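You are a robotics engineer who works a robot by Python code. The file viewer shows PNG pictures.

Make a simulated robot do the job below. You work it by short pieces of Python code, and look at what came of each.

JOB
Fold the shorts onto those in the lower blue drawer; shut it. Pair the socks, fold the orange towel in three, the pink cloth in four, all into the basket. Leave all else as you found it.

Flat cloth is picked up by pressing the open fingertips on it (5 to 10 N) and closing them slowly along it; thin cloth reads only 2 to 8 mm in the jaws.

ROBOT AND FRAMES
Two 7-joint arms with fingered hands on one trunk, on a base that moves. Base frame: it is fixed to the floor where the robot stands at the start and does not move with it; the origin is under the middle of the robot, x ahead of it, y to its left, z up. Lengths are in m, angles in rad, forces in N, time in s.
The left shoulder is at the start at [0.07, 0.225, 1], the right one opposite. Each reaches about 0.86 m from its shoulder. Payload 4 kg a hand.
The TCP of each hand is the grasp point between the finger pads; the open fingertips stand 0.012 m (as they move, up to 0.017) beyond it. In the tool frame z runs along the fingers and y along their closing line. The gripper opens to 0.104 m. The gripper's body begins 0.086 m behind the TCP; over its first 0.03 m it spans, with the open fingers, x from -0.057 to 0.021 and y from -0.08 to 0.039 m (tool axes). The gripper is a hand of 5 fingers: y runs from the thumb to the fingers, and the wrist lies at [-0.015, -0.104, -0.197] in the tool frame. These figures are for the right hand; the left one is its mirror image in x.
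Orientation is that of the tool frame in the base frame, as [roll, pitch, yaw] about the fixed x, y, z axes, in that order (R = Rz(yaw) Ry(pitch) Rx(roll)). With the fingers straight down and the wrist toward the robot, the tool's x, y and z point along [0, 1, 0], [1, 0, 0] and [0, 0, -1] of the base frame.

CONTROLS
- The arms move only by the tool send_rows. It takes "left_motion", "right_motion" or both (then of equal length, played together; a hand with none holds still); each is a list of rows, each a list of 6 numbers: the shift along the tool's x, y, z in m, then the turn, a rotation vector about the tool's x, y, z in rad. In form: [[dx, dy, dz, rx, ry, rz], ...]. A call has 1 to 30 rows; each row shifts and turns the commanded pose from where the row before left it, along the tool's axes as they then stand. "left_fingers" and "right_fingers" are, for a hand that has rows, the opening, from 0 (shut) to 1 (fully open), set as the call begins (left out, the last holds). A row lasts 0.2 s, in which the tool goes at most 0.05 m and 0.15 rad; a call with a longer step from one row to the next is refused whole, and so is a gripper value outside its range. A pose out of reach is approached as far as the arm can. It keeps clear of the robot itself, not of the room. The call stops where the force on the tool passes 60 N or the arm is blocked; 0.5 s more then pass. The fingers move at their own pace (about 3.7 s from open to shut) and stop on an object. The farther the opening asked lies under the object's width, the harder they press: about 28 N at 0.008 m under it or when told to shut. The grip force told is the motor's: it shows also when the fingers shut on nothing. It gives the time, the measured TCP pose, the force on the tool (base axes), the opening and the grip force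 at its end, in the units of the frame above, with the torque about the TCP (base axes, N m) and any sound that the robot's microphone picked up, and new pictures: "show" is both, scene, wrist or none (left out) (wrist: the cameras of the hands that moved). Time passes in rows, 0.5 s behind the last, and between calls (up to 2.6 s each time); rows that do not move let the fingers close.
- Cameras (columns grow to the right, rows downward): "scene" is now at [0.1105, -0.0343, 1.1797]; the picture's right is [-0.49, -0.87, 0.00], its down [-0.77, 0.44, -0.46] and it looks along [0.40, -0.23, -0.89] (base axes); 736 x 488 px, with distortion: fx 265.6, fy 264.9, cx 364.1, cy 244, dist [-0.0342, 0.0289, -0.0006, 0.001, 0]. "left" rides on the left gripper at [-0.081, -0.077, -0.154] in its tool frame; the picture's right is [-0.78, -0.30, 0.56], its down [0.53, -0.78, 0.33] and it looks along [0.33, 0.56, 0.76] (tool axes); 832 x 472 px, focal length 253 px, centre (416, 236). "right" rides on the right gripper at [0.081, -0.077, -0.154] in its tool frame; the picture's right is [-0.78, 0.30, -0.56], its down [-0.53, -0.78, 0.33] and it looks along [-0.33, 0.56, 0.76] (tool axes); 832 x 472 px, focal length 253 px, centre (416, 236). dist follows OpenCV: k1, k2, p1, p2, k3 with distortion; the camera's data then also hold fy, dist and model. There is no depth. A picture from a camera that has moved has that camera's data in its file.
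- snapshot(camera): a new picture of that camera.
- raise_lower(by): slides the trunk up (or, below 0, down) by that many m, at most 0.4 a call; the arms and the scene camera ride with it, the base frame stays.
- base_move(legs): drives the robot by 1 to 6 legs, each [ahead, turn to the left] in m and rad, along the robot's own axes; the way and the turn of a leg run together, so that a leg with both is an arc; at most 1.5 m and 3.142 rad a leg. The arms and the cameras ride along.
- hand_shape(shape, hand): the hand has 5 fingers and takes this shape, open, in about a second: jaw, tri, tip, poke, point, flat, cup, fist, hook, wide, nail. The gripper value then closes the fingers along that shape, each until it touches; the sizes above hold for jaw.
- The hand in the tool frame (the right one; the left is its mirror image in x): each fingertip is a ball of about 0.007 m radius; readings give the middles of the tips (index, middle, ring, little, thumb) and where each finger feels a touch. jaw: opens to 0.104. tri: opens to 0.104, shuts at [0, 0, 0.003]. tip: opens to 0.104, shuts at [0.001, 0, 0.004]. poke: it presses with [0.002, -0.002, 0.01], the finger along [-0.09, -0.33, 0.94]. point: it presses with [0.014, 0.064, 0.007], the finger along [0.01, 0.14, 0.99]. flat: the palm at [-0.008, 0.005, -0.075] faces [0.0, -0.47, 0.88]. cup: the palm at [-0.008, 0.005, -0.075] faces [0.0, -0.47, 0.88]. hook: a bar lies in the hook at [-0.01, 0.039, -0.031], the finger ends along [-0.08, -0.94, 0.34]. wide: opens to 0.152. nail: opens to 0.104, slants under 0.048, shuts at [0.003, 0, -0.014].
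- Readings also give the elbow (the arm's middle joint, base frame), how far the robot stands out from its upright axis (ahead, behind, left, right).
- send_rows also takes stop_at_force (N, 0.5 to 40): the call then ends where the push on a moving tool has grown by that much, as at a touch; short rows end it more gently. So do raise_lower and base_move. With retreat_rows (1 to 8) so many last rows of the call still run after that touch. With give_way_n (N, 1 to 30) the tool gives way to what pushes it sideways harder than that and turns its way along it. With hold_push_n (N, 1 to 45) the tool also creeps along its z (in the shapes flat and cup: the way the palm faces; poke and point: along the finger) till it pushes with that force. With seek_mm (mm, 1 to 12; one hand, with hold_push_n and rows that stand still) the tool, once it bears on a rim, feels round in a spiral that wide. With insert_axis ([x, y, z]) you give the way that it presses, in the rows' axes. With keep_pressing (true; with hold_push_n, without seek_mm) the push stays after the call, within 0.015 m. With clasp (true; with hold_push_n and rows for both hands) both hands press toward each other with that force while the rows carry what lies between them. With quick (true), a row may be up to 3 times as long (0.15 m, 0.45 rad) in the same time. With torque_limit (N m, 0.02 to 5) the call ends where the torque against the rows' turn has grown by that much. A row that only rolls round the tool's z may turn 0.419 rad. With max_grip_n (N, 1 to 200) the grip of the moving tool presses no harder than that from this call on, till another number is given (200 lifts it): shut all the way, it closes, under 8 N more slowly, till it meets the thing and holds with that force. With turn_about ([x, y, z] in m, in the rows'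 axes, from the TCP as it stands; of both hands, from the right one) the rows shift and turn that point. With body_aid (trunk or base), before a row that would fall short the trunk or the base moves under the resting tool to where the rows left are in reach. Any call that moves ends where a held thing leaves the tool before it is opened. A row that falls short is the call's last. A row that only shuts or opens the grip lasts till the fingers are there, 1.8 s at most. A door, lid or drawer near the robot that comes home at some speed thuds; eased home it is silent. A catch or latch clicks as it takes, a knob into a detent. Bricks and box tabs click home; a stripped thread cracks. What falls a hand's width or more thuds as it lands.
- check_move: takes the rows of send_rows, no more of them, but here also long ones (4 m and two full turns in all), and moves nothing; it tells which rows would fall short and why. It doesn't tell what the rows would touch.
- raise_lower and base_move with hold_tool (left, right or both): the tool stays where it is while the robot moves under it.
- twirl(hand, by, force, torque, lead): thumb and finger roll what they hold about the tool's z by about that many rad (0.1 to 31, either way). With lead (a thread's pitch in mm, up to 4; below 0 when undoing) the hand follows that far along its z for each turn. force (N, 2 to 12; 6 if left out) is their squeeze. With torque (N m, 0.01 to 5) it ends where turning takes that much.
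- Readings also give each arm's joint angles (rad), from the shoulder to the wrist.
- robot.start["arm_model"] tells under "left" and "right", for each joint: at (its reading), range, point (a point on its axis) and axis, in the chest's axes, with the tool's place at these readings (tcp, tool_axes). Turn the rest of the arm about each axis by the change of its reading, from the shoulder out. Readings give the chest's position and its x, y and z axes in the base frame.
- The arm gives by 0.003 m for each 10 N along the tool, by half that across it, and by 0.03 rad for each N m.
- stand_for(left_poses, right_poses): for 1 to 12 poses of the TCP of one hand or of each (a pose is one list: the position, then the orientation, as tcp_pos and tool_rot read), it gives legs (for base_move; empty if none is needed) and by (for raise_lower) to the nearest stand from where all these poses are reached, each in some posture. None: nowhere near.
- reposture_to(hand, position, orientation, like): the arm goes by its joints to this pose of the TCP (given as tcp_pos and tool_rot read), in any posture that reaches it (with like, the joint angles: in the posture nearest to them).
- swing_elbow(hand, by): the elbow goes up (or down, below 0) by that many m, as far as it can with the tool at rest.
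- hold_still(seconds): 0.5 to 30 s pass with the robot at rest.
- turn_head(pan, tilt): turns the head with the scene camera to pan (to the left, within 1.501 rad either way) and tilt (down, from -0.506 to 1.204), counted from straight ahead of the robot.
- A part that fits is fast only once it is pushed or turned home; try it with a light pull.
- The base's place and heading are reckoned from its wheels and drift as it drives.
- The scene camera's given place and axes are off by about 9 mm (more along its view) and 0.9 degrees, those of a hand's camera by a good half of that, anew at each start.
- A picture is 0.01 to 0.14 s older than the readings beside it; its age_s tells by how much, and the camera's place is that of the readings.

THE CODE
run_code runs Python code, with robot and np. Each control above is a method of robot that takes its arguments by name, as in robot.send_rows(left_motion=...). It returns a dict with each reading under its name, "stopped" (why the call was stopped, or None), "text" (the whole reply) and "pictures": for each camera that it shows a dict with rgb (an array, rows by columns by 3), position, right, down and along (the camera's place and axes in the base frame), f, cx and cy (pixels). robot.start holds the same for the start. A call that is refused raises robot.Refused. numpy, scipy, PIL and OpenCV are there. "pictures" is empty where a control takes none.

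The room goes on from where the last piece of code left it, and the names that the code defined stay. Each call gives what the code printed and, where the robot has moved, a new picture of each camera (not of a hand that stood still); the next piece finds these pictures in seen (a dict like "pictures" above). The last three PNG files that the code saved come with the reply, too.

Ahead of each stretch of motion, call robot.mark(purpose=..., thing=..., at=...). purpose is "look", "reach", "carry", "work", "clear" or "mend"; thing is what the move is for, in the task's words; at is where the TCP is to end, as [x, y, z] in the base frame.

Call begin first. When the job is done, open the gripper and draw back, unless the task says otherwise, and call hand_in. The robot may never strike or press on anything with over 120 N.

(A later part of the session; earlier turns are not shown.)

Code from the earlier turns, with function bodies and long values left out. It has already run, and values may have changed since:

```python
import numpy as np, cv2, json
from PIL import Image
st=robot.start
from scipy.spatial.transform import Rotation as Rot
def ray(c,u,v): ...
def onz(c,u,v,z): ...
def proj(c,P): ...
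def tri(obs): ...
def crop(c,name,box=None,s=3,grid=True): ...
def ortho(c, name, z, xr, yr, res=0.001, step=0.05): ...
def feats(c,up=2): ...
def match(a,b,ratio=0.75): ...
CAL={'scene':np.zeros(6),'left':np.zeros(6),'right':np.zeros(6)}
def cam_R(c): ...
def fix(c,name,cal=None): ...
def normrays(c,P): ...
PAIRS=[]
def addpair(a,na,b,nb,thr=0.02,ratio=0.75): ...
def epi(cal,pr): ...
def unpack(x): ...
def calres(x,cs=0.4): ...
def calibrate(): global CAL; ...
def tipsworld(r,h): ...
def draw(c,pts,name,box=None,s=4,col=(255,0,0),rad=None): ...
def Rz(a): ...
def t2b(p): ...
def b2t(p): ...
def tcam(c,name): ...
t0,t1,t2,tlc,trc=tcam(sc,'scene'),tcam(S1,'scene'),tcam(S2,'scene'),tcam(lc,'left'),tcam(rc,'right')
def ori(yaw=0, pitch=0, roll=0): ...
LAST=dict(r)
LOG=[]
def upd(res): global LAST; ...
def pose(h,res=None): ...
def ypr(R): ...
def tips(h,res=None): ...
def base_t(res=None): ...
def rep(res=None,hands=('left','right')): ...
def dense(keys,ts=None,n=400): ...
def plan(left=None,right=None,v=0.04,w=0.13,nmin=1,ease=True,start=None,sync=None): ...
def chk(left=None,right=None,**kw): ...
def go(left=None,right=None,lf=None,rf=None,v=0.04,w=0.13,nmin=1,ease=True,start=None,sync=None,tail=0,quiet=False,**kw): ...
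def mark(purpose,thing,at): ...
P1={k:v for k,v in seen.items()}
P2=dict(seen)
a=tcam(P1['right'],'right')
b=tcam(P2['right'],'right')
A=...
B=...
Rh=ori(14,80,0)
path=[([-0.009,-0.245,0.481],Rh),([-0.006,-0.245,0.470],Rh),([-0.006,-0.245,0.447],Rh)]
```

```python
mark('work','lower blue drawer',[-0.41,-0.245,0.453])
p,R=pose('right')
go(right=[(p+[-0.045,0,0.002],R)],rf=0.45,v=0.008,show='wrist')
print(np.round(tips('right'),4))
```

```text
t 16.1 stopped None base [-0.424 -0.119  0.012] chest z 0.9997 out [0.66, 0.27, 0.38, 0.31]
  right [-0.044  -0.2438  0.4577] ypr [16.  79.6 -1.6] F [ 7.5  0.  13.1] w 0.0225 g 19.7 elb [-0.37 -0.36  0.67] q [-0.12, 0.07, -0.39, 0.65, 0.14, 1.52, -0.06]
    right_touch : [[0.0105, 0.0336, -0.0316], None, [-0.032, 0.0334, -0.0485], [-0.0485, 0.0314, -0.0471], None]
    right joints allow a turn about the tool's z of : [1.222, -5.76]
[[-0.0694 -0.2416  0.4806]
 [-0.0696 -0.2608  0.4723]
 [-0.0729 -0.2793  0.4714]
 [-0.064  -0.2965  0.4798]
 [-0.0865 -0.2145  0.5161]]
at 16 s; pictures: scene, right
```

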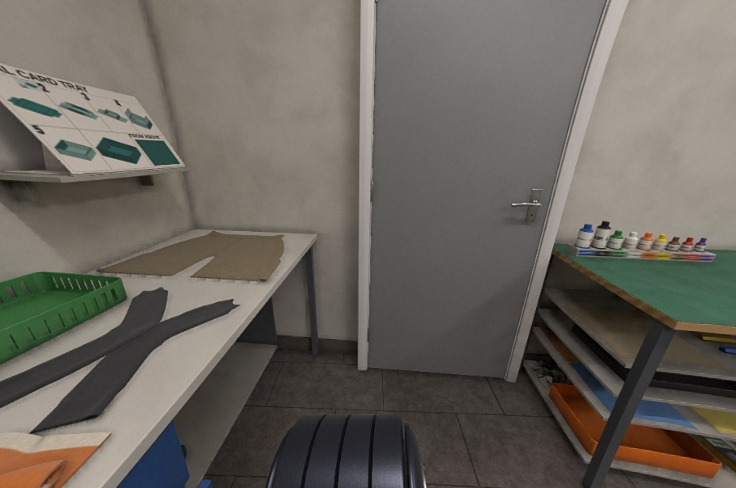

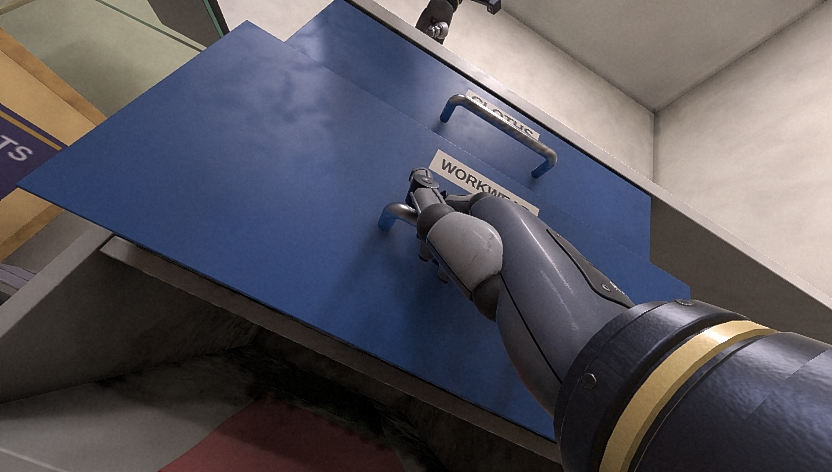

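```python
upd(robot.turn_head(pan=-0.25,tilt=0.85))
mark('work','lower blue drawer',[-0.39,-0.245,0.457])
upd(robot.base_move(legs=[[-0.34,0]],stop_at_force=20));rep()
```

```text
t 25.3 stopped None base [-0.762 -0.122  0.001] chest z 0.9997 out [0.66, 0.27, 0.38, 0.31]
  left [-0.1797 -0.1003  0.9801] ypr [-0.  -0.2 -0.1] F [ 0.1 -1.6  0.2] w 0.1037 g 0.0 elb [-0.38  0.19  1.07] q [1.78, 0.32, -1.3, 1.56, 1.16, -1.68, 1.15]
  right [-0.3858 -0.2441  0.4574] ypr [18.5 79.5 -4.7] F [ 5.5  7.3 11.9] w 0.0198 g 6.1 elb [-0.71 -0.36  0.67] q [-0.12, 0.06, -0.39, 0.65, 0.13, 1.52, -0.08]
    right_touch : [[0.012, 0.0356, -0.032], [-0.0096, 0.0344, -0.044], [-0.0293, 0.0342, -0.0493], [-0.047, 0.0325, -0.0469], None]
at 25 s; pictures: scene, right, left
```

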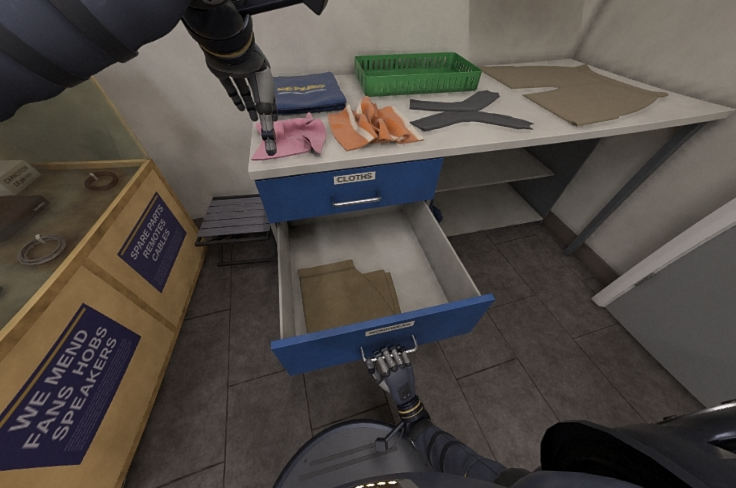

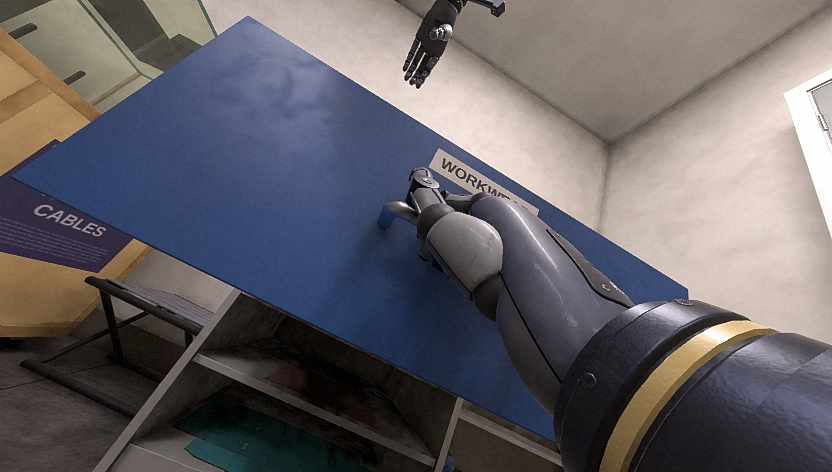

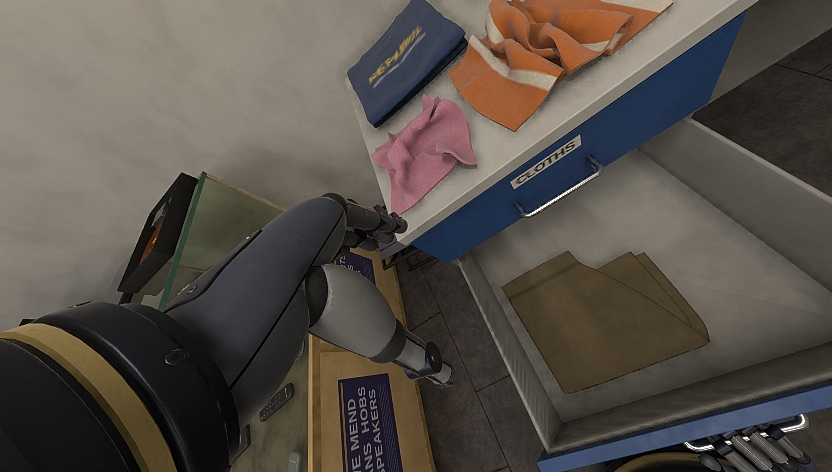

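```python
P3=dict(seen)
a=tcam(P3['scene'],'scene');b=tcam(P3['left'],'left')
def bright(c,g=1.7):
    o=dict(c);o['rgb']=np.clip(c['rgb'].astype(float)*g,0,255).astype(np.uint8);return o
crop(bright(b),'a.png',(480,220,740,420),s=5)
crop(bright(a),'b.png',(260,190,510,380),s=5)
```

```text
at 25 s; pictures: a.png, b.png
```

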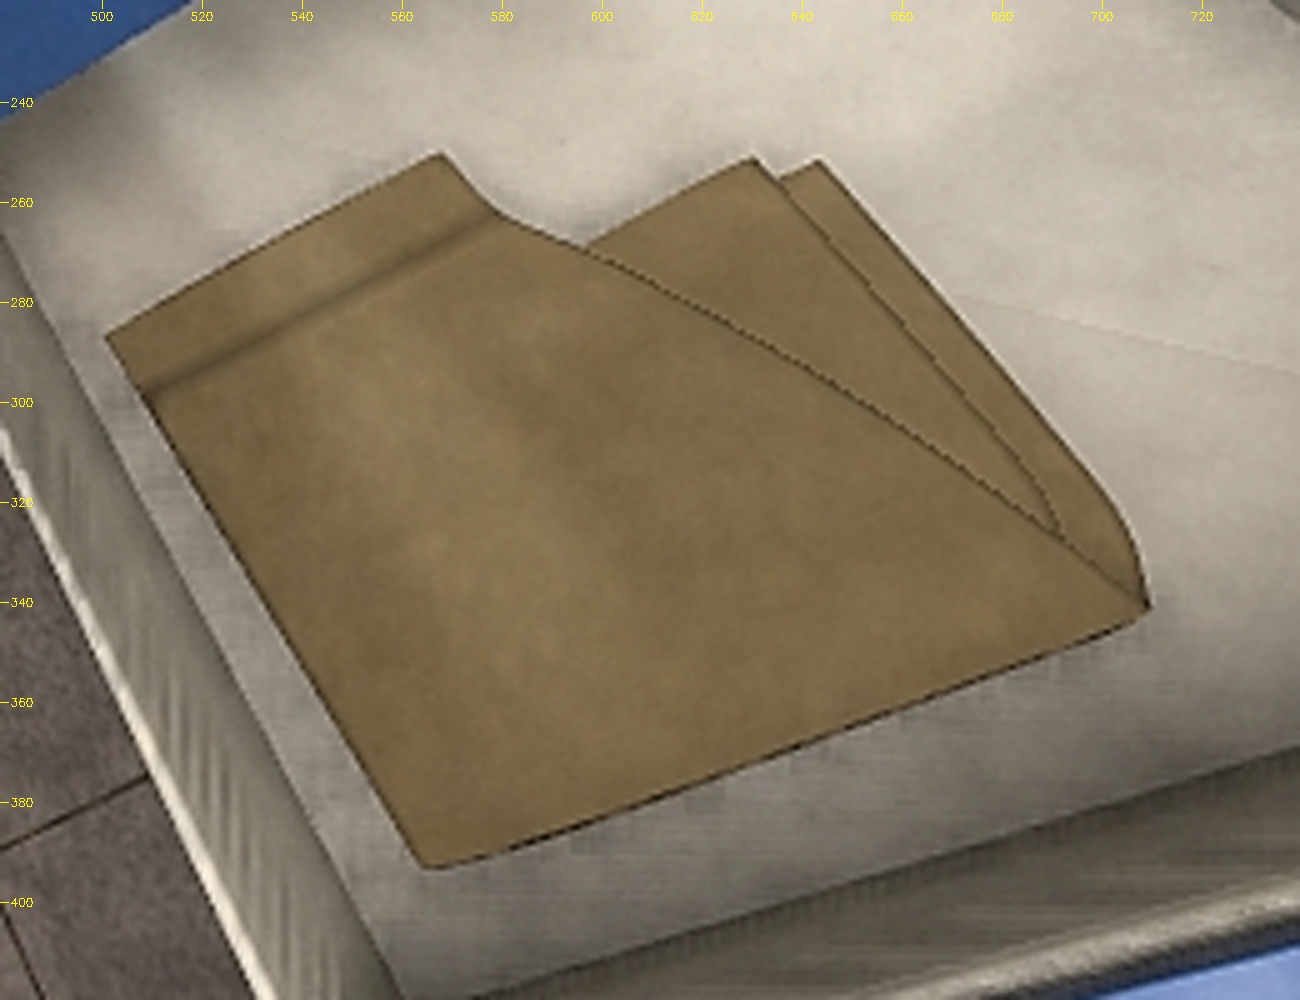

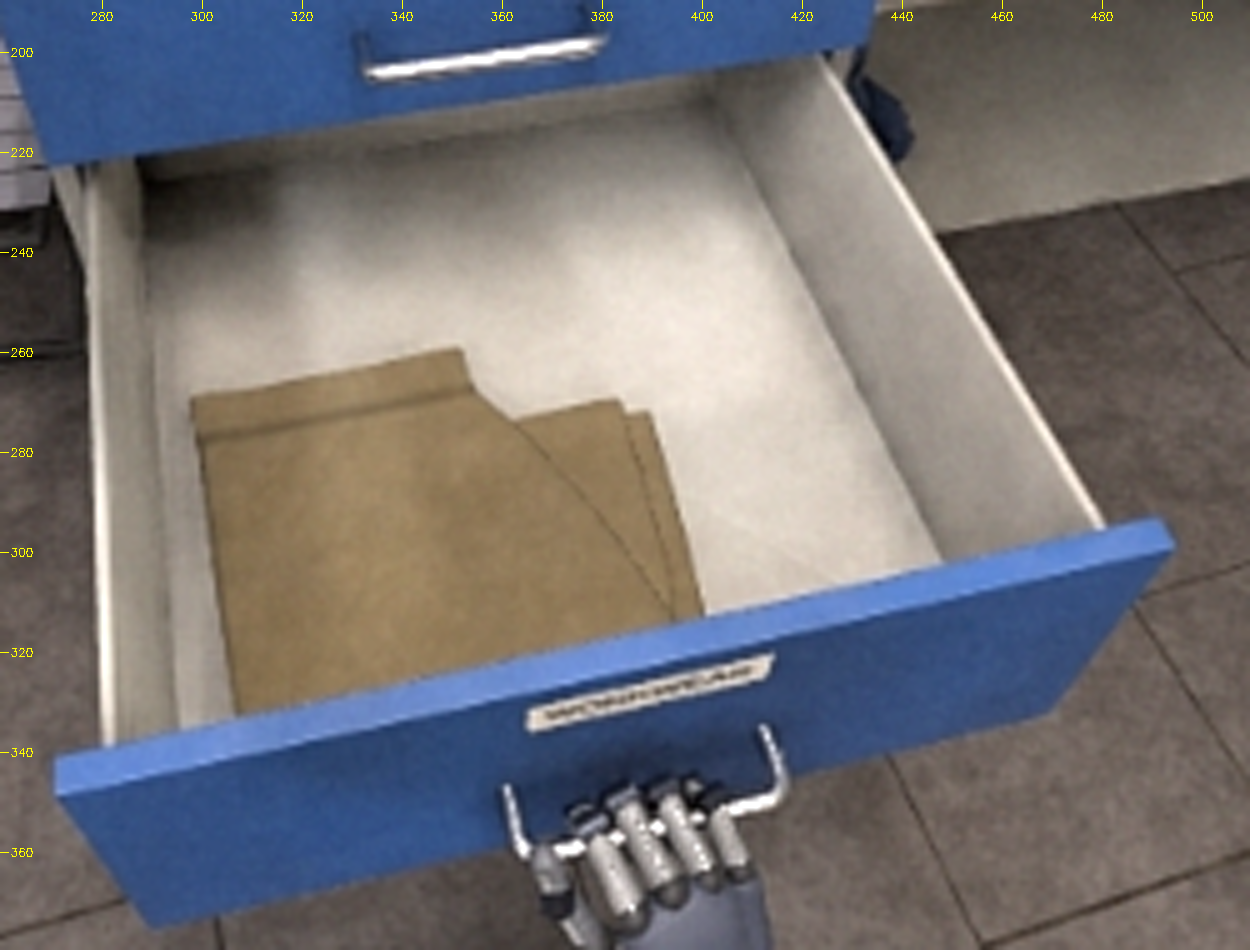

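```python
print('waist L',tri([(a,297.7,268.8),(b,500.3,286.6)]))
print('waist R',tri([(a,351.8,258.8),(b,568,249.8)]))
print('hem1',tri([(a,383.5,269.2),(b,630.3,251)]))
print('hem2',tri([(a,389.6,271.6),(b,643.6,251.4)]))
print('front top L',tri([(a,270.5,341.5),(b,537,462)]))
print('upper drawer BL',tri([(a,269,222.5),(b,449,263)]))
print('upper drawer BR',tri([(a,433,198.5),(b,708,103)]))
print('floor back R',tri([(a,402,209),(b,636,148)]))
ortho(bright(b),'a.png',0.425,(-0.45,0.25),(-0.65,0.05),res=0.0007,step=0.05)
for n,uv in dict(fl=(270.5,341.5),fr=(491.5,293)).items(): print(n,onz(a,*uv,0.58))
```

```text
waist L (array([-0.0414862 , -0.05608587,  0.42703843]), [2.9689953820196575e-05, 2.9689953820178723e-05])
waist R (array([-0.04030273, -0.24950468,  0.42690812]), [0.0001031654241234317, 0.00010316542412332632])
hem1 (array([-0.10688953, -0.34966909,  0.42152976]), [0.00031117162862427726, 0.00031117162862428685])
hem2 (array([-0.11905388, -0.36885372,  0.41758903]), [0.0004448632103445721, 0.0004448632103446136])
front top L (array([-0.36494156, -0.00600972,  0.60730162]), [0.000677636961231306, 0.0006776369612313417])
upper drawer BL (array([ 0.00917978, -0.00799457,  0.61414817]), [0.0023812592318619877, 0.002381259231862038])
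upper drawer BR (array([ 0.00986443, -0.54512683,  0.61090759]), [0.00025981191701071203, 0.00025981191701048614])
floor back R (array([ 0.03182306, -0.44938438,  0.56467925]), [0.0017229104782754351, 0.0017229104782756563])
fl [-0.35246643  0.00145143  0.58      ]
fr [-0.35319062 -0.56205695  0.58      ]
at 25 s; pictures: a.png
```

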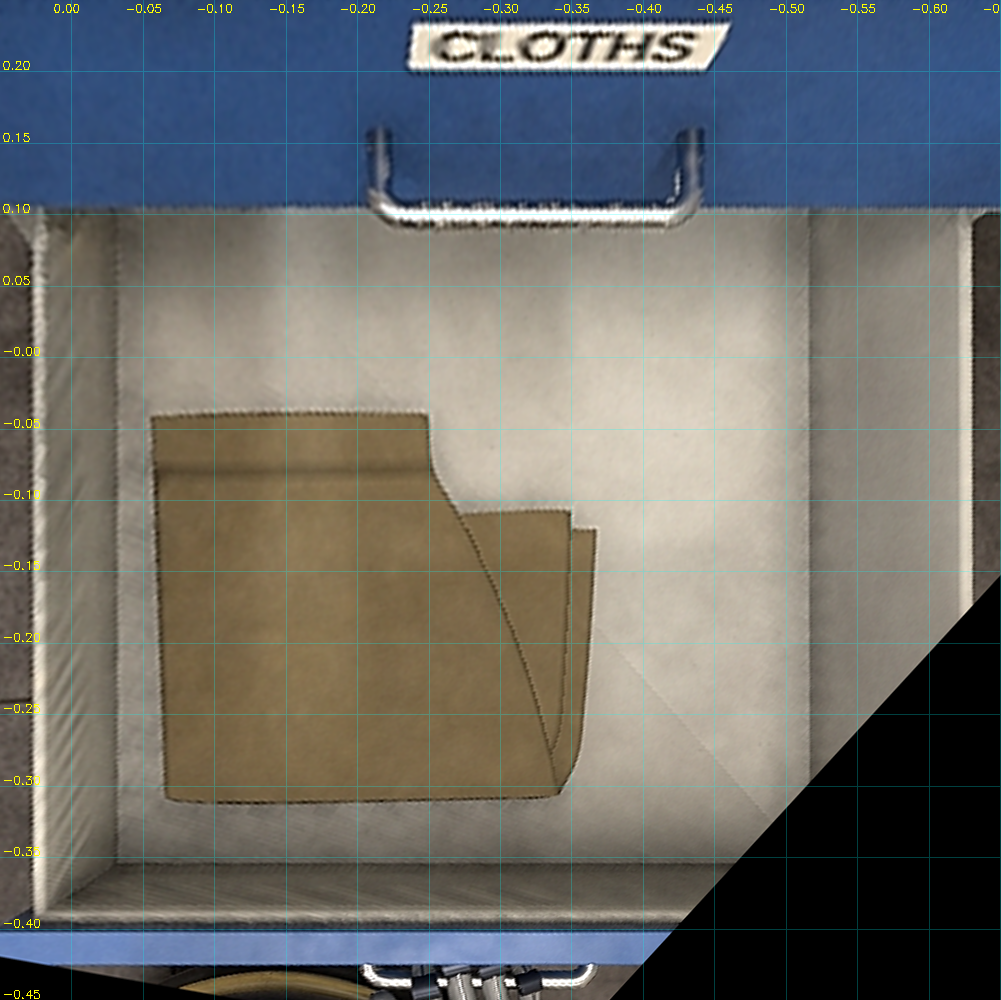

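```python
upd(robot.base_move(legs=[[-0.07,0]],stop_at_force=15));rep()
s3=tcam(P3['scene'],'scene');s1b=tcam(P1['scene'],'scene')
for n,uv in dict(doorL1=(359,370),doorL2=(367,370),doorR=(515,381),wall1=(335,353),wall2=(290,349),leg=(315,355),greenleg=(590,486)).items(): print(n,np.round(onz(s1b,*uv,0),3))
for n,uv in dict(doorL1=(592,299),doorL2=(602,307),wall=(590,270),leg=(568,254)).items(): print(n,np.round(onz(s3,*uv,0),3))
print('mid shelf',tri([(s3,553,175),(t1,509,253)]))
crop(bright(t2,1.3),'a.png',(110,60,290,230),s=6)
crop(bright(t1,1.3),'b.png',(360,0,540,130),s=6)
```

```text
t 27.2 stopped None base [-0.832 -0.122 -0.002] chest z 0.9997 out [0.66, 0.27, 0.38, 0.31]
  left [-0.2485 -0.1005  0.9801] ypr [ 0.1 -0.1 -0. ] F [ 0.8 -2.6  1.7] w 0.1037 g 0.0 elb [-0.45  0.19  1.07] q [1.78, 0.32, -1.3, 1.56, 1.16, -1.68, 1.15]
  right [-0.4501 -0.2432  0.458 ] ypr [18.8 79.  -4.8] F [ 6.1 -1.5  3.4] w 0.0195 g 4.9 elb [-0.78 -0.36  0.67] q [-0.13, 0.07, -0.39, 0.68, 0.13, 1.49, -0.08]
    right_touch : [[0.0115, 0.0331, -0.0323], [-0.0075, 0.0284, -0.036], [-0.0301, 0.0326, -0.0486], [-0.0483, 0.0304, -0.0466], None]
doorL1 [-0.247 -1.441  0.   ]
doorL2 [-0.294 -1.446  0.   ]
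doorR [-1.139 -1.451  0.   ]
wall1 [-0.08  -1.563  0.   ]
wall2 [ 0.216 -1.566  0.   ]
leg [ 0.042 -1.532  0.   ]
greenleg [-1.201 -0.978  0.   ]
doorL1 [-0.242 -1.442  0.   ]
doorL2 [-0.29  -1.454  0.   ]
wall [-0.087 -1.575  0.   ]
leg [ 0.039 -1.54   0.   ]
mid shelf (array([ 0.15407107, -1.20859146,  0.52084432]), [0.00953726602861767, 0.00953726602861751])
at 27 s; pictures: scene, right, left, a.png, b.png
```

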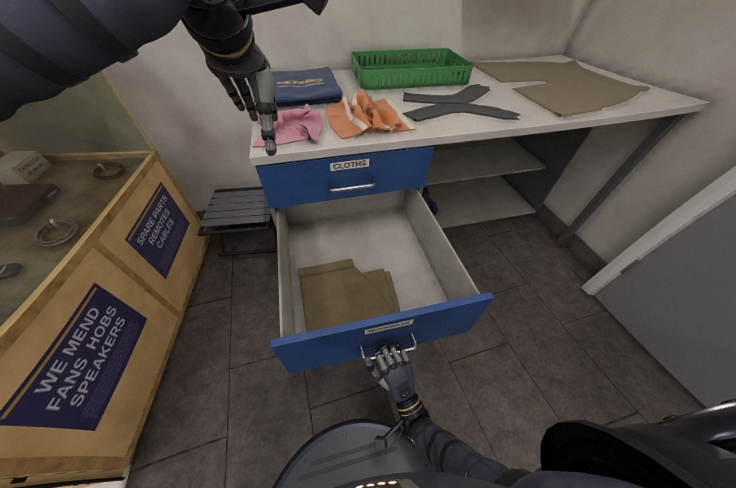

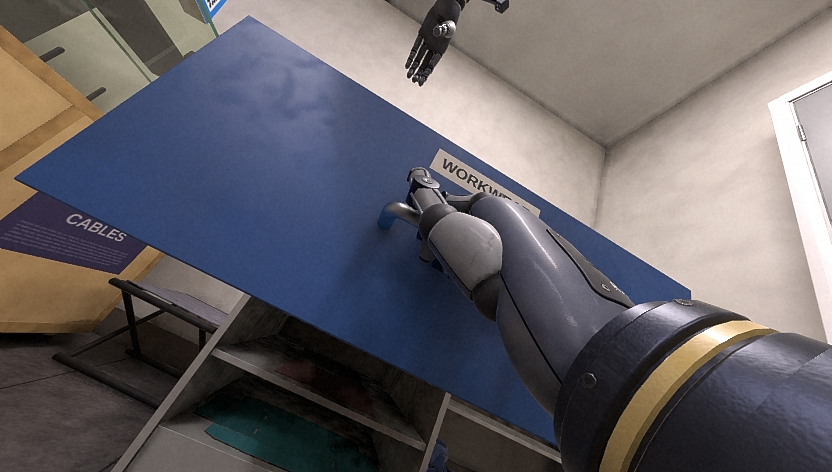

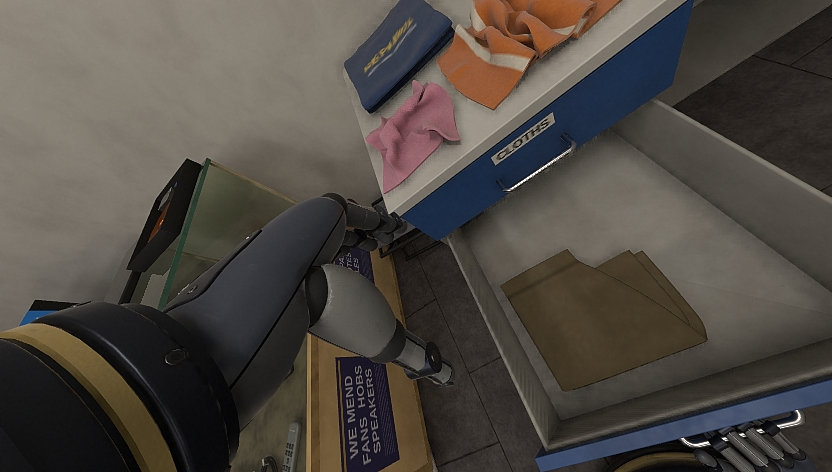

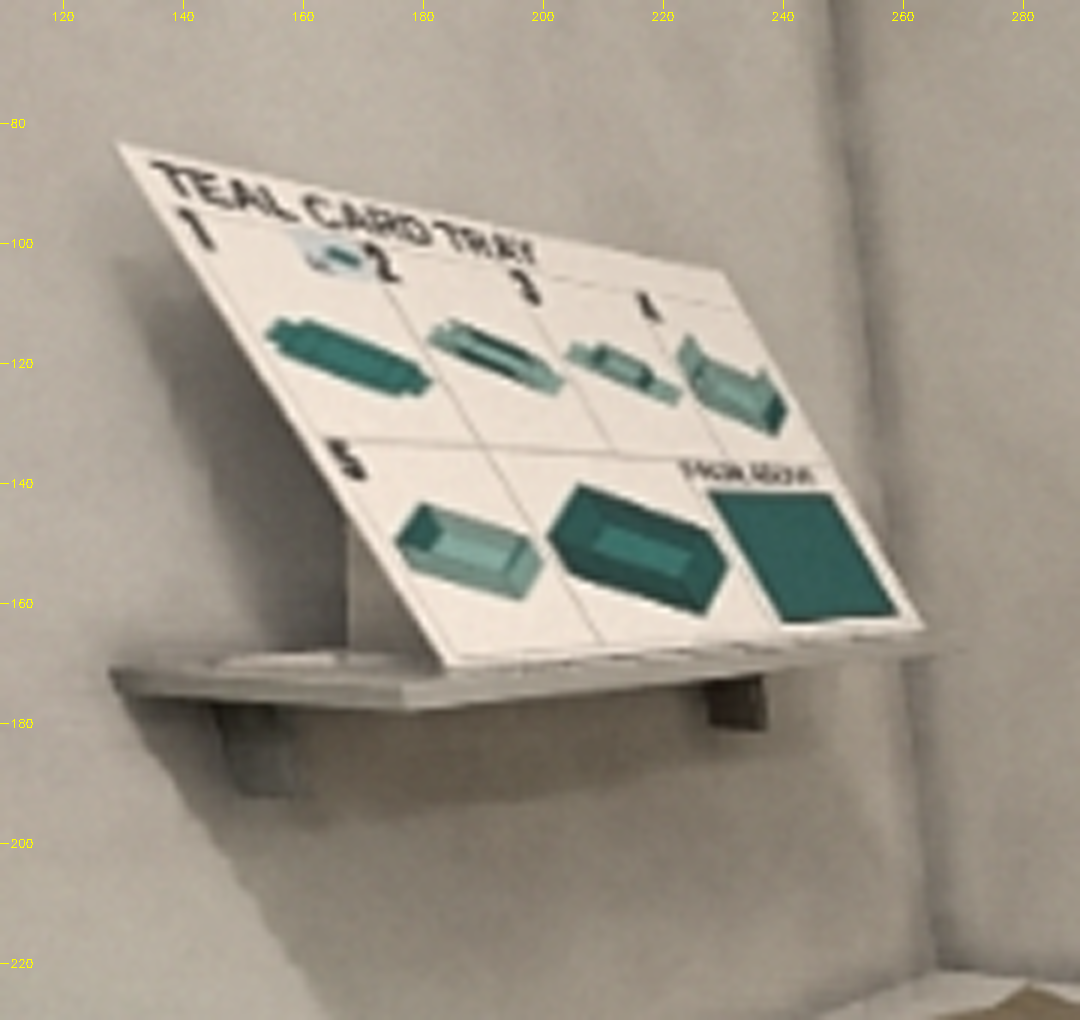

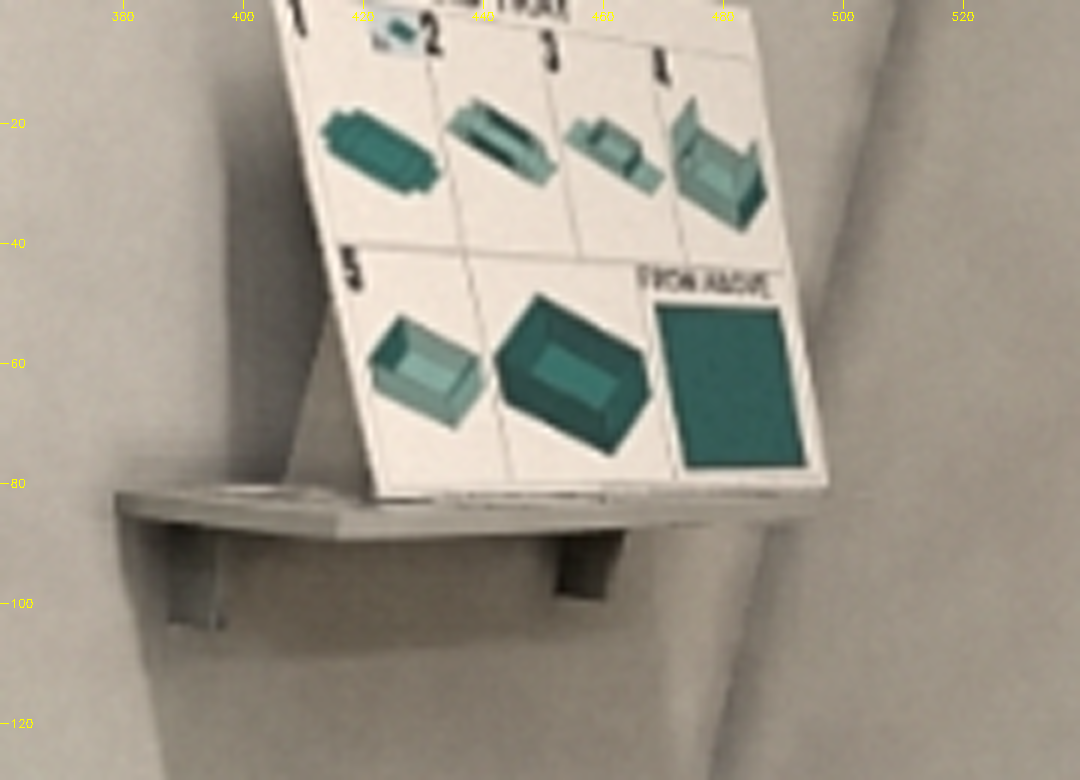

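```python
P4=dict(seen)
print('bracket L',tri([(t2,152,192),(t1,392,104)]),'bracket R',tri([(t2,232,181),(t1,456,99)]),'shelf FL',tri([(t2,177,178),(t1,416,89.5)]))
p,R=pose('right')
mark('clear','lower blue drawer handle',[-0.33,-0.27,1.0])
go(right=[(p+[0.001,0,0.002],R)],rf=1.0,nmin=1,tail=5)
print(np.round(tips('right'),4))
p,R=pose('right')
pathR=[(p+[-0.003,0,0.035],R),(p+[-0.035,-0.01,0.075],ori(12,70,0)),([-0.47,-0.29,0.67],ori(5,40,0)),([-0.37,-0.29,0.82],ori(0,15,0)),([-0.32,-0.27,1.0],ori(0,10,0))]
pathL=[([-0.32,0.14,1.0],ori(0,10,0))]
chk(right=pathR,left=pathL)
```

```text
bracket L (array([ 0.6156409 , -0.8747313 ,  1.08182636]), [0.0024319547967965424, 0.002431954796796734]) bracket R (array([ 0.68643781, -1.3159713 ,  1.07103542]), [0.0006652033478422604, 0.0006652033478416989]) shelf FL (array([ 0.49139604, -0.87711038,  1.13629873]), [8.597418727853738e-05, 8.597418727883784e-05])
t 28.8 stopped None base [-0.831 -0.122 -0.002] chest z 0.9997 out [0.66, 0.27, 0.38, 0.31]
  right [-0.4535 -0.244   0.4587] ypr [19.1 79.2 -5.2] F [-7.6 -2.9 -0.9] w 0.04 g 0.1 elb [-0.79 -0.36  0.67] q [-0.14, 0.07, -0.39, 0.68, 0.13, 1.5, -0.08]
    left_mean force : [-0.1, -2.43, 1.52]
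    right_mean force : [-5.67, -1.16, -0.55]
    right_touch : [None, [-0.0136, 0.0412, -0.0046], None, None, None]
    right joints allow a turn about the tool's z of : [1.222, -5.585]
[[-0.4654 -0.2388  0.4938]
 [-0.455  -0.254   0.4973]
 [-0.457  -0.2732  0.4919]
 [-0.467  -0.2947  0.4854]
 [-0.4975 -0.2026  0.5127]]
18 rows; right hand would fall short: row 9, 10, 11, 12, 13, 14, 15, 16, 17, 18 (row 9: joint 4 at its end (1 is at the shoulder); short by 0.037 m and 0.122 rad; another posture of the arm reaches the last pose; with body_aid the robot looks for a place from which the rows are in reach)
at 29 s; pictures: scene, right
```

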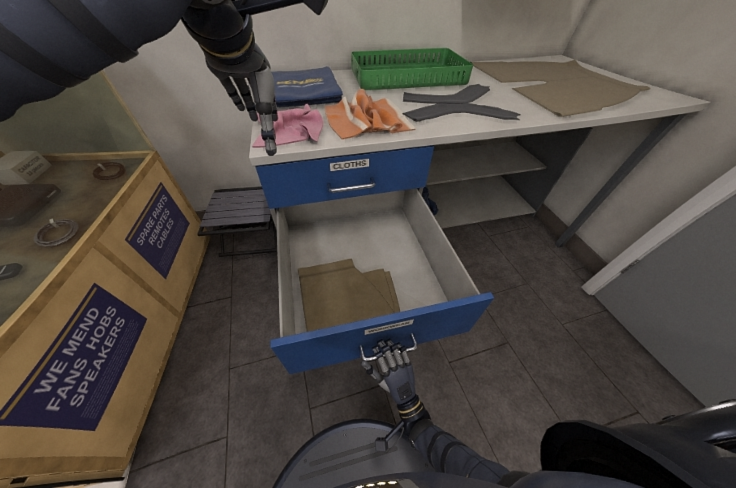

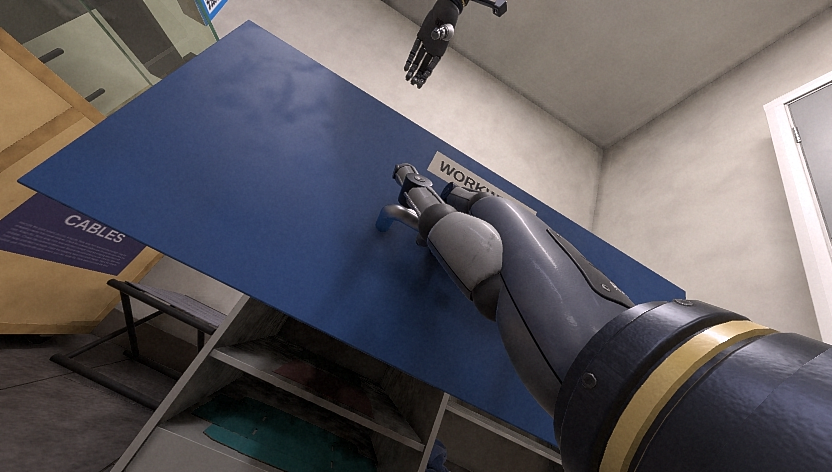

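```python
pathR=[(p+[-0.003,0,0.035],R),(p+[-0.035,-0.01,0.08],ori(12,72,0)),([-0.47,-0.28,0.67],ori(5,60,0)),([-0.33,-0.29,0.73],ori(0,45,0)),([-0.27,-0.28,0.86],ori(0,25,0)),([-0.29,-0.27,1.0],ori(0,12,0))]
pathL=[([-0.30,0.14,1.0],ori(0,12,0))]
if chk(right=pathR,left=pathL):
    go(right=pathR,left=pathL,lf=0.55)
    upd(robot.hand_shape(shape='jaw',hand='right'));rep()
```

```text
19 rows; every row is in reach
t 34.3 stopped None base [-0.831 -0.122 -0.002] chest z 1.002 out [0.62, 0.27, 0.58, 0.44]
  left [-0.2995  0.1403  0.9994] ypr [ 0.  12.  -0.1] F [ 0.7 -1.8 -0.7] w 0.0573 g 0.1 elb [-0.6   0.39  1.03] q [1.71, 1.1, -1.15, 2.06, 1.19, -1.51, 0.91]
  right [-0.2823 -0.268   1.0011] ypr [-0.2 11.8 -0.2] F [-0.5 -1.6 -0.7] w 0.04 g 0.1 elb [-0.47 -0.49  0.94] q [1.32, 0.48, -0.65, 1.99, 0.73, -2.01, 0.85]
    left joints allow a turn about the tool's z of : [3.491, -2.443]
    right joints allow a turn about the tool's z of : [2.443, -3.491]
t 35.2 stopped None base [-0.831 -0.122 -0.002] chest z 1.002 out [0.62, 0.27, 0.58, 0.44]
  left [-0.2994  0.1401  0.9994] ypr [ 0.1 12.   0. ] F [ 0.8 -1.9 -0.8] w 0.0573 g 0.2 elb [-0.6   0.39  1.03] q [1.71, 1.1, -1.15, 2.06, 1.19, -1.51, 0.91]
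  right [-0.2823 -0.2683  1.0004] ypr [-0.1 11.8 -0.2] F [ 0.3 -1.7 -0.6] w 0.0965 g 0.1 elb [-0.47 -0.49  0.94] q [1.32, 0.48, -0.65, 1.99, 0.73, -2.01, 0.85]
at 35 s; pictures: scene, right, left
```

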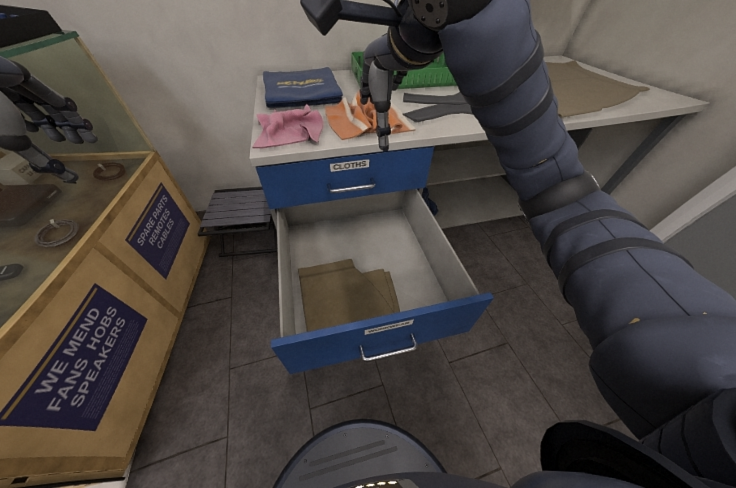

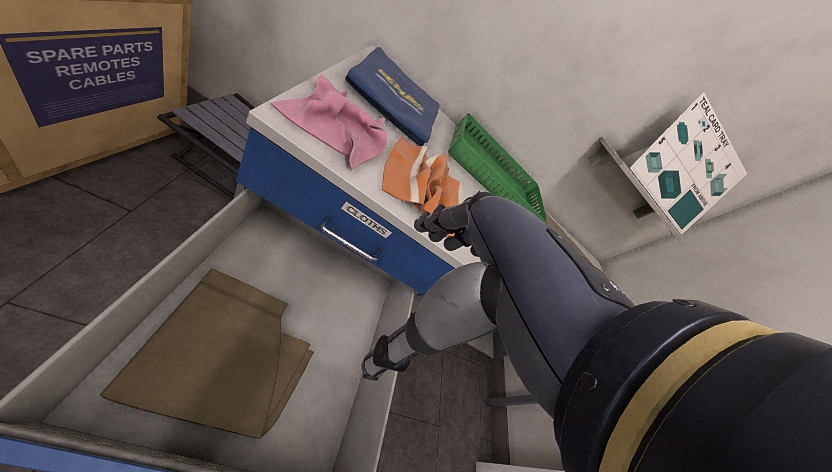

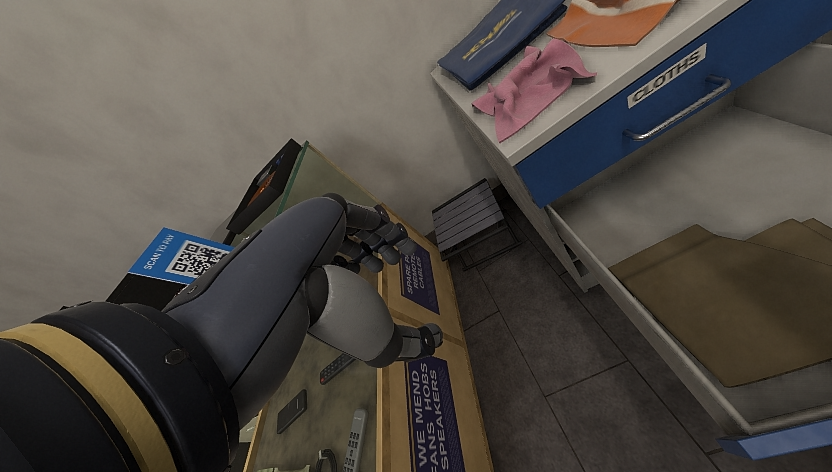

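```python
P5=dict(seen)
AM=st['arm_model']
def fk(h,q,jac=False):
    m=AM[h];R=np.eye(3);t=np.zeros(3);pts=[];axs=[]
    for i in range(7):
        a=np.array(m['axis'][i]);a=a/np.linalg.norm(a);p=np.array(m['point'][i])
        pts.append(R@p+t);axs.append(R@a)
        th=q[i]-m['at'][i];K=np.array([[0,-a[2],a[1]],[a[2],0,-a[0]],[-a[1],a[0],0]])
        Ri=np.eye(3)+np.sin(th)*K+(1-np.cos(th))*K@K
        t=R@(p-Ri@p)+t;R=R@Ri
    P=R@np.array(m['tcp'])+t;Rt=R@np.array(m['tool_axes']).T
    if jac:
        J=np.array([np.r_[np.cross(a,P-p),a] for p,a in zip(pts,axs)]).T
        return P,Rt,np.array(pts),J
    return P,Rt,np.array(pts)
def t2c(stand,p,R):
    u,v,hd,z=stand;Rb=Rz(hd);return Rb.T@(np.array(p)-[u,v,z]),Rb.T@R
def c2t(stand,p):
    u,v,hd,z=stand;return np.array(p)@Rz(hd).T+[u,v,z]
def stand_now(res=None):
    res=res or LAST;return np.r_[base_t(res),res['chest position'][2]]
RNG=np.array(AM['left']['range'])
QREST=np.array([0.3,0.4,-0.3,1.3,0.3,0,0])
def ikstep(h,q,p,R,k=0.0,it=12,qrest=None):
    q=np.array(q,float)
    for i in range(it):
        P,Rt,pts,J=fk(h,q,True)
        e=np.r_[p-P,Rot.from_matrix(R@Rt.T).as_rotvec()]
        if i>1 and np.abs(e).max()<2e-4:break
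        W=np.diag([1,1,1,.3,.3,.3]);Jw=W@J;ew=W@e
        free=np.ones(7,bool)
        for _ in range(3):
            Jf=Jw*free;Ji=Jf.T@np.linalg.inv(Jf@Jf.T+1e-4*np.eye(6))
            dq=Ji@ew
            if i==0 and k: dq+=k*(np.eye(7)-Ji@Jf)@(((QREST if qrest is None else qrest)-q)*free)
            bad=((q+dq<RNG[:,0])|(q+dq>RNG[:,1]))&free
            if not bad.any():break
            q[bad]=np.clip(q+dq,RNG[:,0],RNG[:,1])[bad];free&=~bad;dq[bad]=0
        q=np.clip(q+np.clip(dq,-.4,.4),RNG[:,0],RNG[:,1])
    P,Rt,pts=fk(h,q)
    return q,np.linalg.norm(p-P),Rot.from_matrix(R@Rt.T).magnitude(),pts
def sim(h,q,stand,keys,k=0.0,qrest=None,show=True):
    # keys: full list of poses incl. start
    rows,path=plan(**{h:keys[1:]},start={h:keys[0]})
    Pp,Rr=path[h];out=[]
    for i in range(len(Pp)):
        q,ep,er,pts=ikstep(h,q,*t2c(stand,Pp[i],Rr[i].as_matrix()),k=k,qrest=qrest)
        out.append((q.copy(),ep,er,c2t(stand,pts[3]),c2t(stand,pts[5])))
    if show: print(h,'end q',np.round(q,2).tolist(),'elbow',np.round(out[-1][3],2),'max err',round(max(o[1] for o in out),3),round(max(o[2] for o in out),2),'elbow v',np.round([min(o[3][1] for o in out),max(o[3][1] for o in out)],2),'zmin',round(min(o[3][2] for o in out),2))
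    return out
prev=LOG[-3]
for k in (0,0.05,0.2):
    sim('left',prev['left_joint angles'],stand_now(prev),[pose('left',prev)]+pathL,k)
    sim('right',prev['right_joint angles'],stand_now(prev),[pose('right',prev)]+pathR,k)
    sim('right',LOG[1]['right_joint angles'],stand_now(LOG[1]),[pose('right',LOG[1]),([-0.12,-0.33,0.535],ori(0,40,0)),pose('right',LOG[2])],k)
print(LOG[2]['right_joint angles'],LAST['left_joint angles'],LAST['right_joint angles'])
a=tcam(P1['right'],'right');b=tcam(P1['scene'],'scene')
print('base bolt',tri([(trc,121.5,290),(t0,381,333)]))
```

```text
left end q [1.71, 1.09, -1.15, 2.06, 1.19, -1.52, 0.91] elbow [-0.6   0.39  1.03] max err 0.0 0.0 elbow v [0.19 0.39] zmin 1.03
right end q [0.99, -0.4, 0.06, 2.01, -0.47, -2.01, -0.26] elbow [-0.5  -0.22  0.85] max err 0.029 0.08 elbow v [-0.41 -0.22] zmin 0.67
right end q [-0.44, -0.14, -0.08, 1.24, -0.01, 1.0, -0.15] elbow [-0.47 -0.3   0.7 ] max err 0.0 0.0 elbow v [-0.54 -0.3 ] zmin 0.7
left end q [1.44, 1.0, -0.79, 2.06, 1.09, -1.68, 0.83] elbow [-0.57  0.37  0.99] max err 0.0 0.0 elbow v [0.19 0.37] zmin 0.99
right end q [0.99, -0.4, 0.06, 2.01, -0.47, -2.01, -0.26] elbow [-0.5  -0.22  0.85] max err 0.029 0.08 elbow v [-0.41 -0.22] zmin 0.67
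right end q [-0.44, -0.1, -0.13, 1.24, 0.07, 1.0, -0.2] elbow [-0.47 -0.31  0.69] max err 0.0 0.0 elbow v [-0.54 -0.31] zmin 0.69
left end q [1.17, 0.73, -0.37, 2.06, 0.86, -1.96, 0.64] elbow [-0.52  0.32  0.92] max err 0.0 0.0 elbow v [0.18 0.32] zmin 0.92
right end q [0.99, -0.4, 0.06, 2.01, -0.47, -2.01, -0.26] elbow [-0.5  -0.22  0.85] max err 0.029 0.08 elbow v [-0.41 -0.22] zmin 0.67
right end q [-0.43, -0.05, -0.2, 1.24, 0.17, 1.01, -0.26] elbow [-0.47 -0.32  0.69] max err 0.0 0.0 elbow v [-0.53 -0.32] zmin 0.69
[-0.422, -0.016, -0.271, 1.236, 0.253, 1.019, -0.312] [1.707, 1.096, -1.15, 2.061, 1.189, -1.511, 0.909] [1.323, 0.48, -0.653, 1.993, 0.726, -2.012, 0.848]
base bolt (array([-0.1988019 , -0.21913503,  0.34506022]), [0.0029501137068202047, 0.0029501137068201695])
at 35 s; pictures: none, as the robot has not moved
```

```python
def drive(s,leg):
    u,v,h=s[:3];d,a=leg
    if abs(a)<1e-6: du,dv=d*np.cos(h),d*np.sin(h)
    else: du,dv=d/a*(np.sin(h+a)-np.sin(h)),-d/a*(np.cos(h+a)-np.cos(h))
    return np.r_[u+du,v+dv,h+a,s[3:]]
def ride(s0,s1,p,R):
    pc,Rc=t2c(s0,p,R);return c2t(s1,pc),Rz(s1[2])@Rc
s4=tcam(P4['scene'],'scene');sn=stand_now()
for uv in ((365,418.5),(300,450),(430,450)):
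    print([ (z,round(np.linalg.norm(onz(s4,*uv,z)[:2]-sn[:2]),3)) for z in (0.2,0.25,0.3,0.35)])
qR=LAST['right_joint angles'];qL=LAST['left_joint angles']
k1=[pose('right'),(c2t(sn,[0.60,-0.04,-0.08]),ori(10,20,0))]
o=sim('right',qR,sn,k1);qR1=o[-1][0];print('elbow rel',fk('right',qR1)[2][3])
def pathcheck(s,legs,qR,qL):
    for leg in legs:
        for f in np.linspace(0.25,1,4):
            t=drive(s,np.array(leg)*f)
            PR,_,pr=fk('right',qR);PL,_,pl=fk('left',qL)
            print(np.round(t[:3],2),'dr',round(np.hypot(t[0]+0.45,t[1]+0.545),2),'Relb',np.round(c2t(t,pr[3])[:2],2),'R',np.round(c2t(t,PR)[:2],2),'L',np.round(c2t(t,PL)[:2],2),'Lelb',np.round(c2t(t,pl[3])[:2],2))
        s=t
    return s
legs=[[0,-1.45],[0.30,0],[0.62,1.0]]
sB=pathcheck(sn,legs,qR1,qL)
```

```text
[(0.2, np.float64(0.272)), (0.25, np.float64(0.265)), (0.3, np.float64(0.259)), (0.35, np.float64(0.252))]
[(0.2, np.float64(0.268)), (0.25, np.float64(0.26)), (0.3, np.float64(0.252)), (0.35, np.float64(0.244))]
[(0.2, np.float64(0.276)), (0.25, np.float64(0.267)), (0.3, np.float64(0.258)), (0.35, np.float64(0.249))]
right end q [1.17, 0.36, -0.86, 1.91, 0.46, -1.63, 0.84] elbow [-0.47 -0.45  0.89] max err 0.0 0.0 elbow v [-0.49 -0.45] zmin 0.89
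elbow rel [ 0.36471905 -0.32555687 -0.1104808 ]
[-0.83 -0.12 -0.36] dr 0.57 Relb [-0.61 -0.56] R [-0.28 -0.37] L [-0.24 -0.07] Lelb [-0.43  0.27]
[-0.83 -0.12 -0.73] dr 0.57 Relb [-0.78 -0.61] R [-0.41 -0.55] L [-0.26 -0.28] Lelb [-0.32  0.1 ]
[-0.83 -0.12 -1.09] dr 0.57 Relb [-0.95 -0.6 ] R [-0.59 -0.67] L [-0.35 -0.47] Lelb [-0.27 -0.09]
[-0.83 -0.12 -1.45] dr 0.57 Relb [-1.11 -0.52] R [-0.8  -0.72] L [-0.51 -0.62] Lelb [-0.3  -0.29]
[-0.82 -0.2  -1.45] dr 0.51 Relb [-1.1 -0.6] R [-0.79 -0.8 ] L [-0.5  -0.69] Lelb [-0.29 -0.37]
[-0.81 -0.27 -1.45] dr 0.46 Relb [-1.09 -0.67] R [-0.78 -0.87] L [-0.49 -0.77] Lelb [-0.28 -0.44]
[-0.8  -0.35 -1.45] dr 0.41 Relb [-1.08 -0.75] R [-0.77 -0.95] L [-0.48 -0.84] Lelb [-0.27 -0.52]
[-0.8  -0.42 -1.45] dr 0.37 Relb [-1.08 -0.82] R [-0.76 -1.02] L [-0.47 -0.92] Lelb [-0.26 -0.59]
[-0.76 -0.57 -1.2 ] dr 0.31 Relb [-0.93 -1.03] R [-0.58 -1.14] L [-0.32 -0.97] Lelb [-0.2 -0.6]
[-0.69 -0.71 -0.95] dr 0.28 Relb [-0.74 -1.19] R [-0.37 -1.22] L [-0.16 -0.99] Lelb [-0.13 -0.6 ]
[-0.58 -0.82 -0.7 ] dr 0.3 Relb [-0.51 -1.3 ] R [-0.15 -1.24] L [-0.01 -0.96] Lelb [-0.07 -0.58]
[-0.45 -0.9  -0.45] dr 0.36 Relb [-0.27 -1.36] R [ 0.07 -1.2 ] L [ 0.14 -0.9 ] Lelb [-0.02 -0.55]
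at 35 s; pictures: none, as the robot has not moved
```

```python
mark('reach','shorts',[0.10,-1.2,0.92])
go(right=k1[1:],rf=0.55)
print(LAST['stands out'])
upd(robot.base_move(legs=[[0,-1.45],[0.26,0],[0.60,0.95]]));rep()
```

```text
t 37.5 stopped None base [-0.831 -0.122 -0.002] chest z 0.9988 out [0.65, 0.27, 0.58, 0.42]
  right [-0.2322 -0.1636  0.9226] ypr [10.1 20.   0.1] F [-3.  -2.1 -0.2] w 0.0575 g 0.1 elb [-0.46 -0.47  0.91] q [1.25, 0.41, -0.95, 1.92, 0.54, -1.59, 0.92]
    right joints allow a turn about the tool's z of : [2.094, -3.665]
[0.65, 0.27, 0.58, 0.42]
t 46.5 stopped None base [-0.509 -0.837 -0.485] chest z 0.9988 out [0.65, 0.27, 0.58, 0.42]
  left [ 0.0843 -0.8533  0.9999] ypr [-28.2  12.   -0.1] F [-0.4  0.1 -0.6] w 0.0573 g 0.2 elb [-0.06 -0.5   1.03] q [1.71, 1.09, -1.14, 2.06, 1.19, -1.52, 0.9]
  right [ 7.0000e-04 -1.1535e+00  9.2230e-01] ypr [-18.1  20.    0.1] F [-1.4  0.4 -0.6] w 0.0575 g 0.1 elb [-0.35 -1.31  0.91] q [1.25, 0.41, -0.95, 1.92, 0.54, -1.59, 0.92]
    cut short : leg 3
at 46 s; pictures: scene, right, left
```

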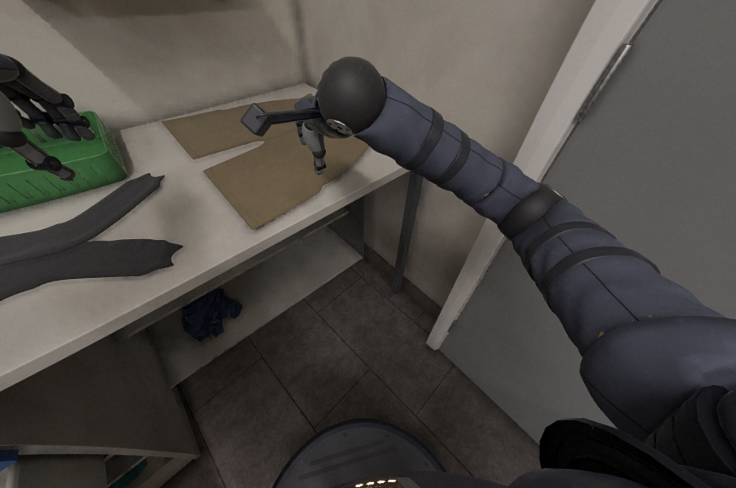

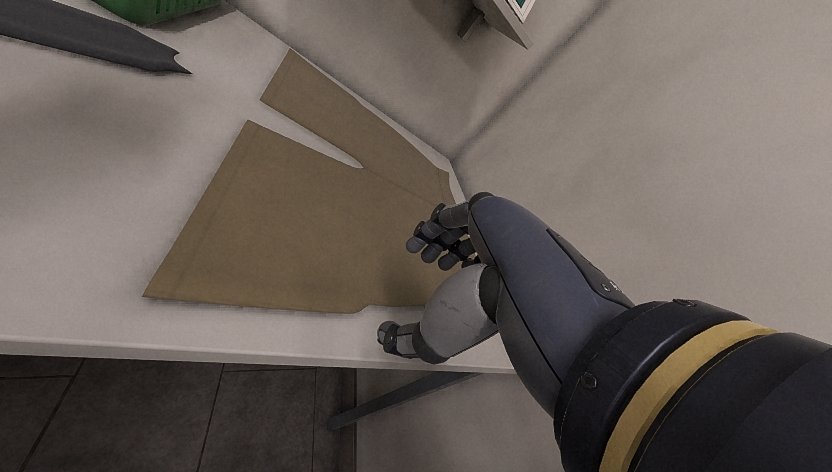

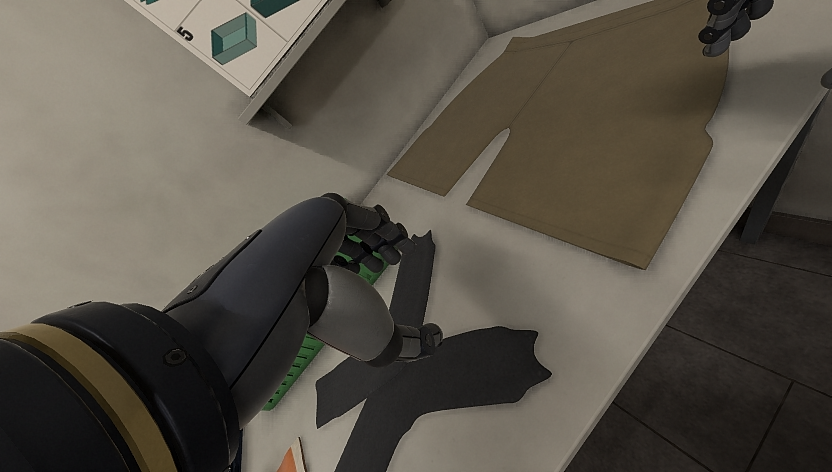

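```python
P6=dict(seen)
print([l for l in LAST['text'].split('\n') if 'cut' in l or 'leg' in l or 'sound' in l])
for P in (P3,P4,P5,P6,P1):
    print(addpair(P['scene'],'scene',P['left'],'left',0.008),addpair(P['scene'],'scene',P['right'],'right',0.008),addpair(P['left'],'left',P['right'],'right',0.008))
print([round(float(np.median(abs(epi(CAL,p)))),2) for p in PAIRS])
crop(bright(P6['scene'],1.4),'a.png',(130,60,450,260),s=4)
crop(bright(P6['left'],1.6),'b.png',(370,0,770,290),s=3.5)
crop(bright(P6['right'],1.4),'c.png',(120,20,520,380),s=3)
```

```text
['cut short: leg 3']
36 11 7
37 11 5
34 61 50
6 7 5
0 0 0
[0.25, 0.25, 0.33, 0.14, 0.13, 0.32, 0.36, 0.36, 2.41, 0.42, 0.82, 1.24, 0.23, 0.38, 0.48, 0.51, 1.57, 0.6]
at 46 s; pictures: a.png, b.png, c.png
```

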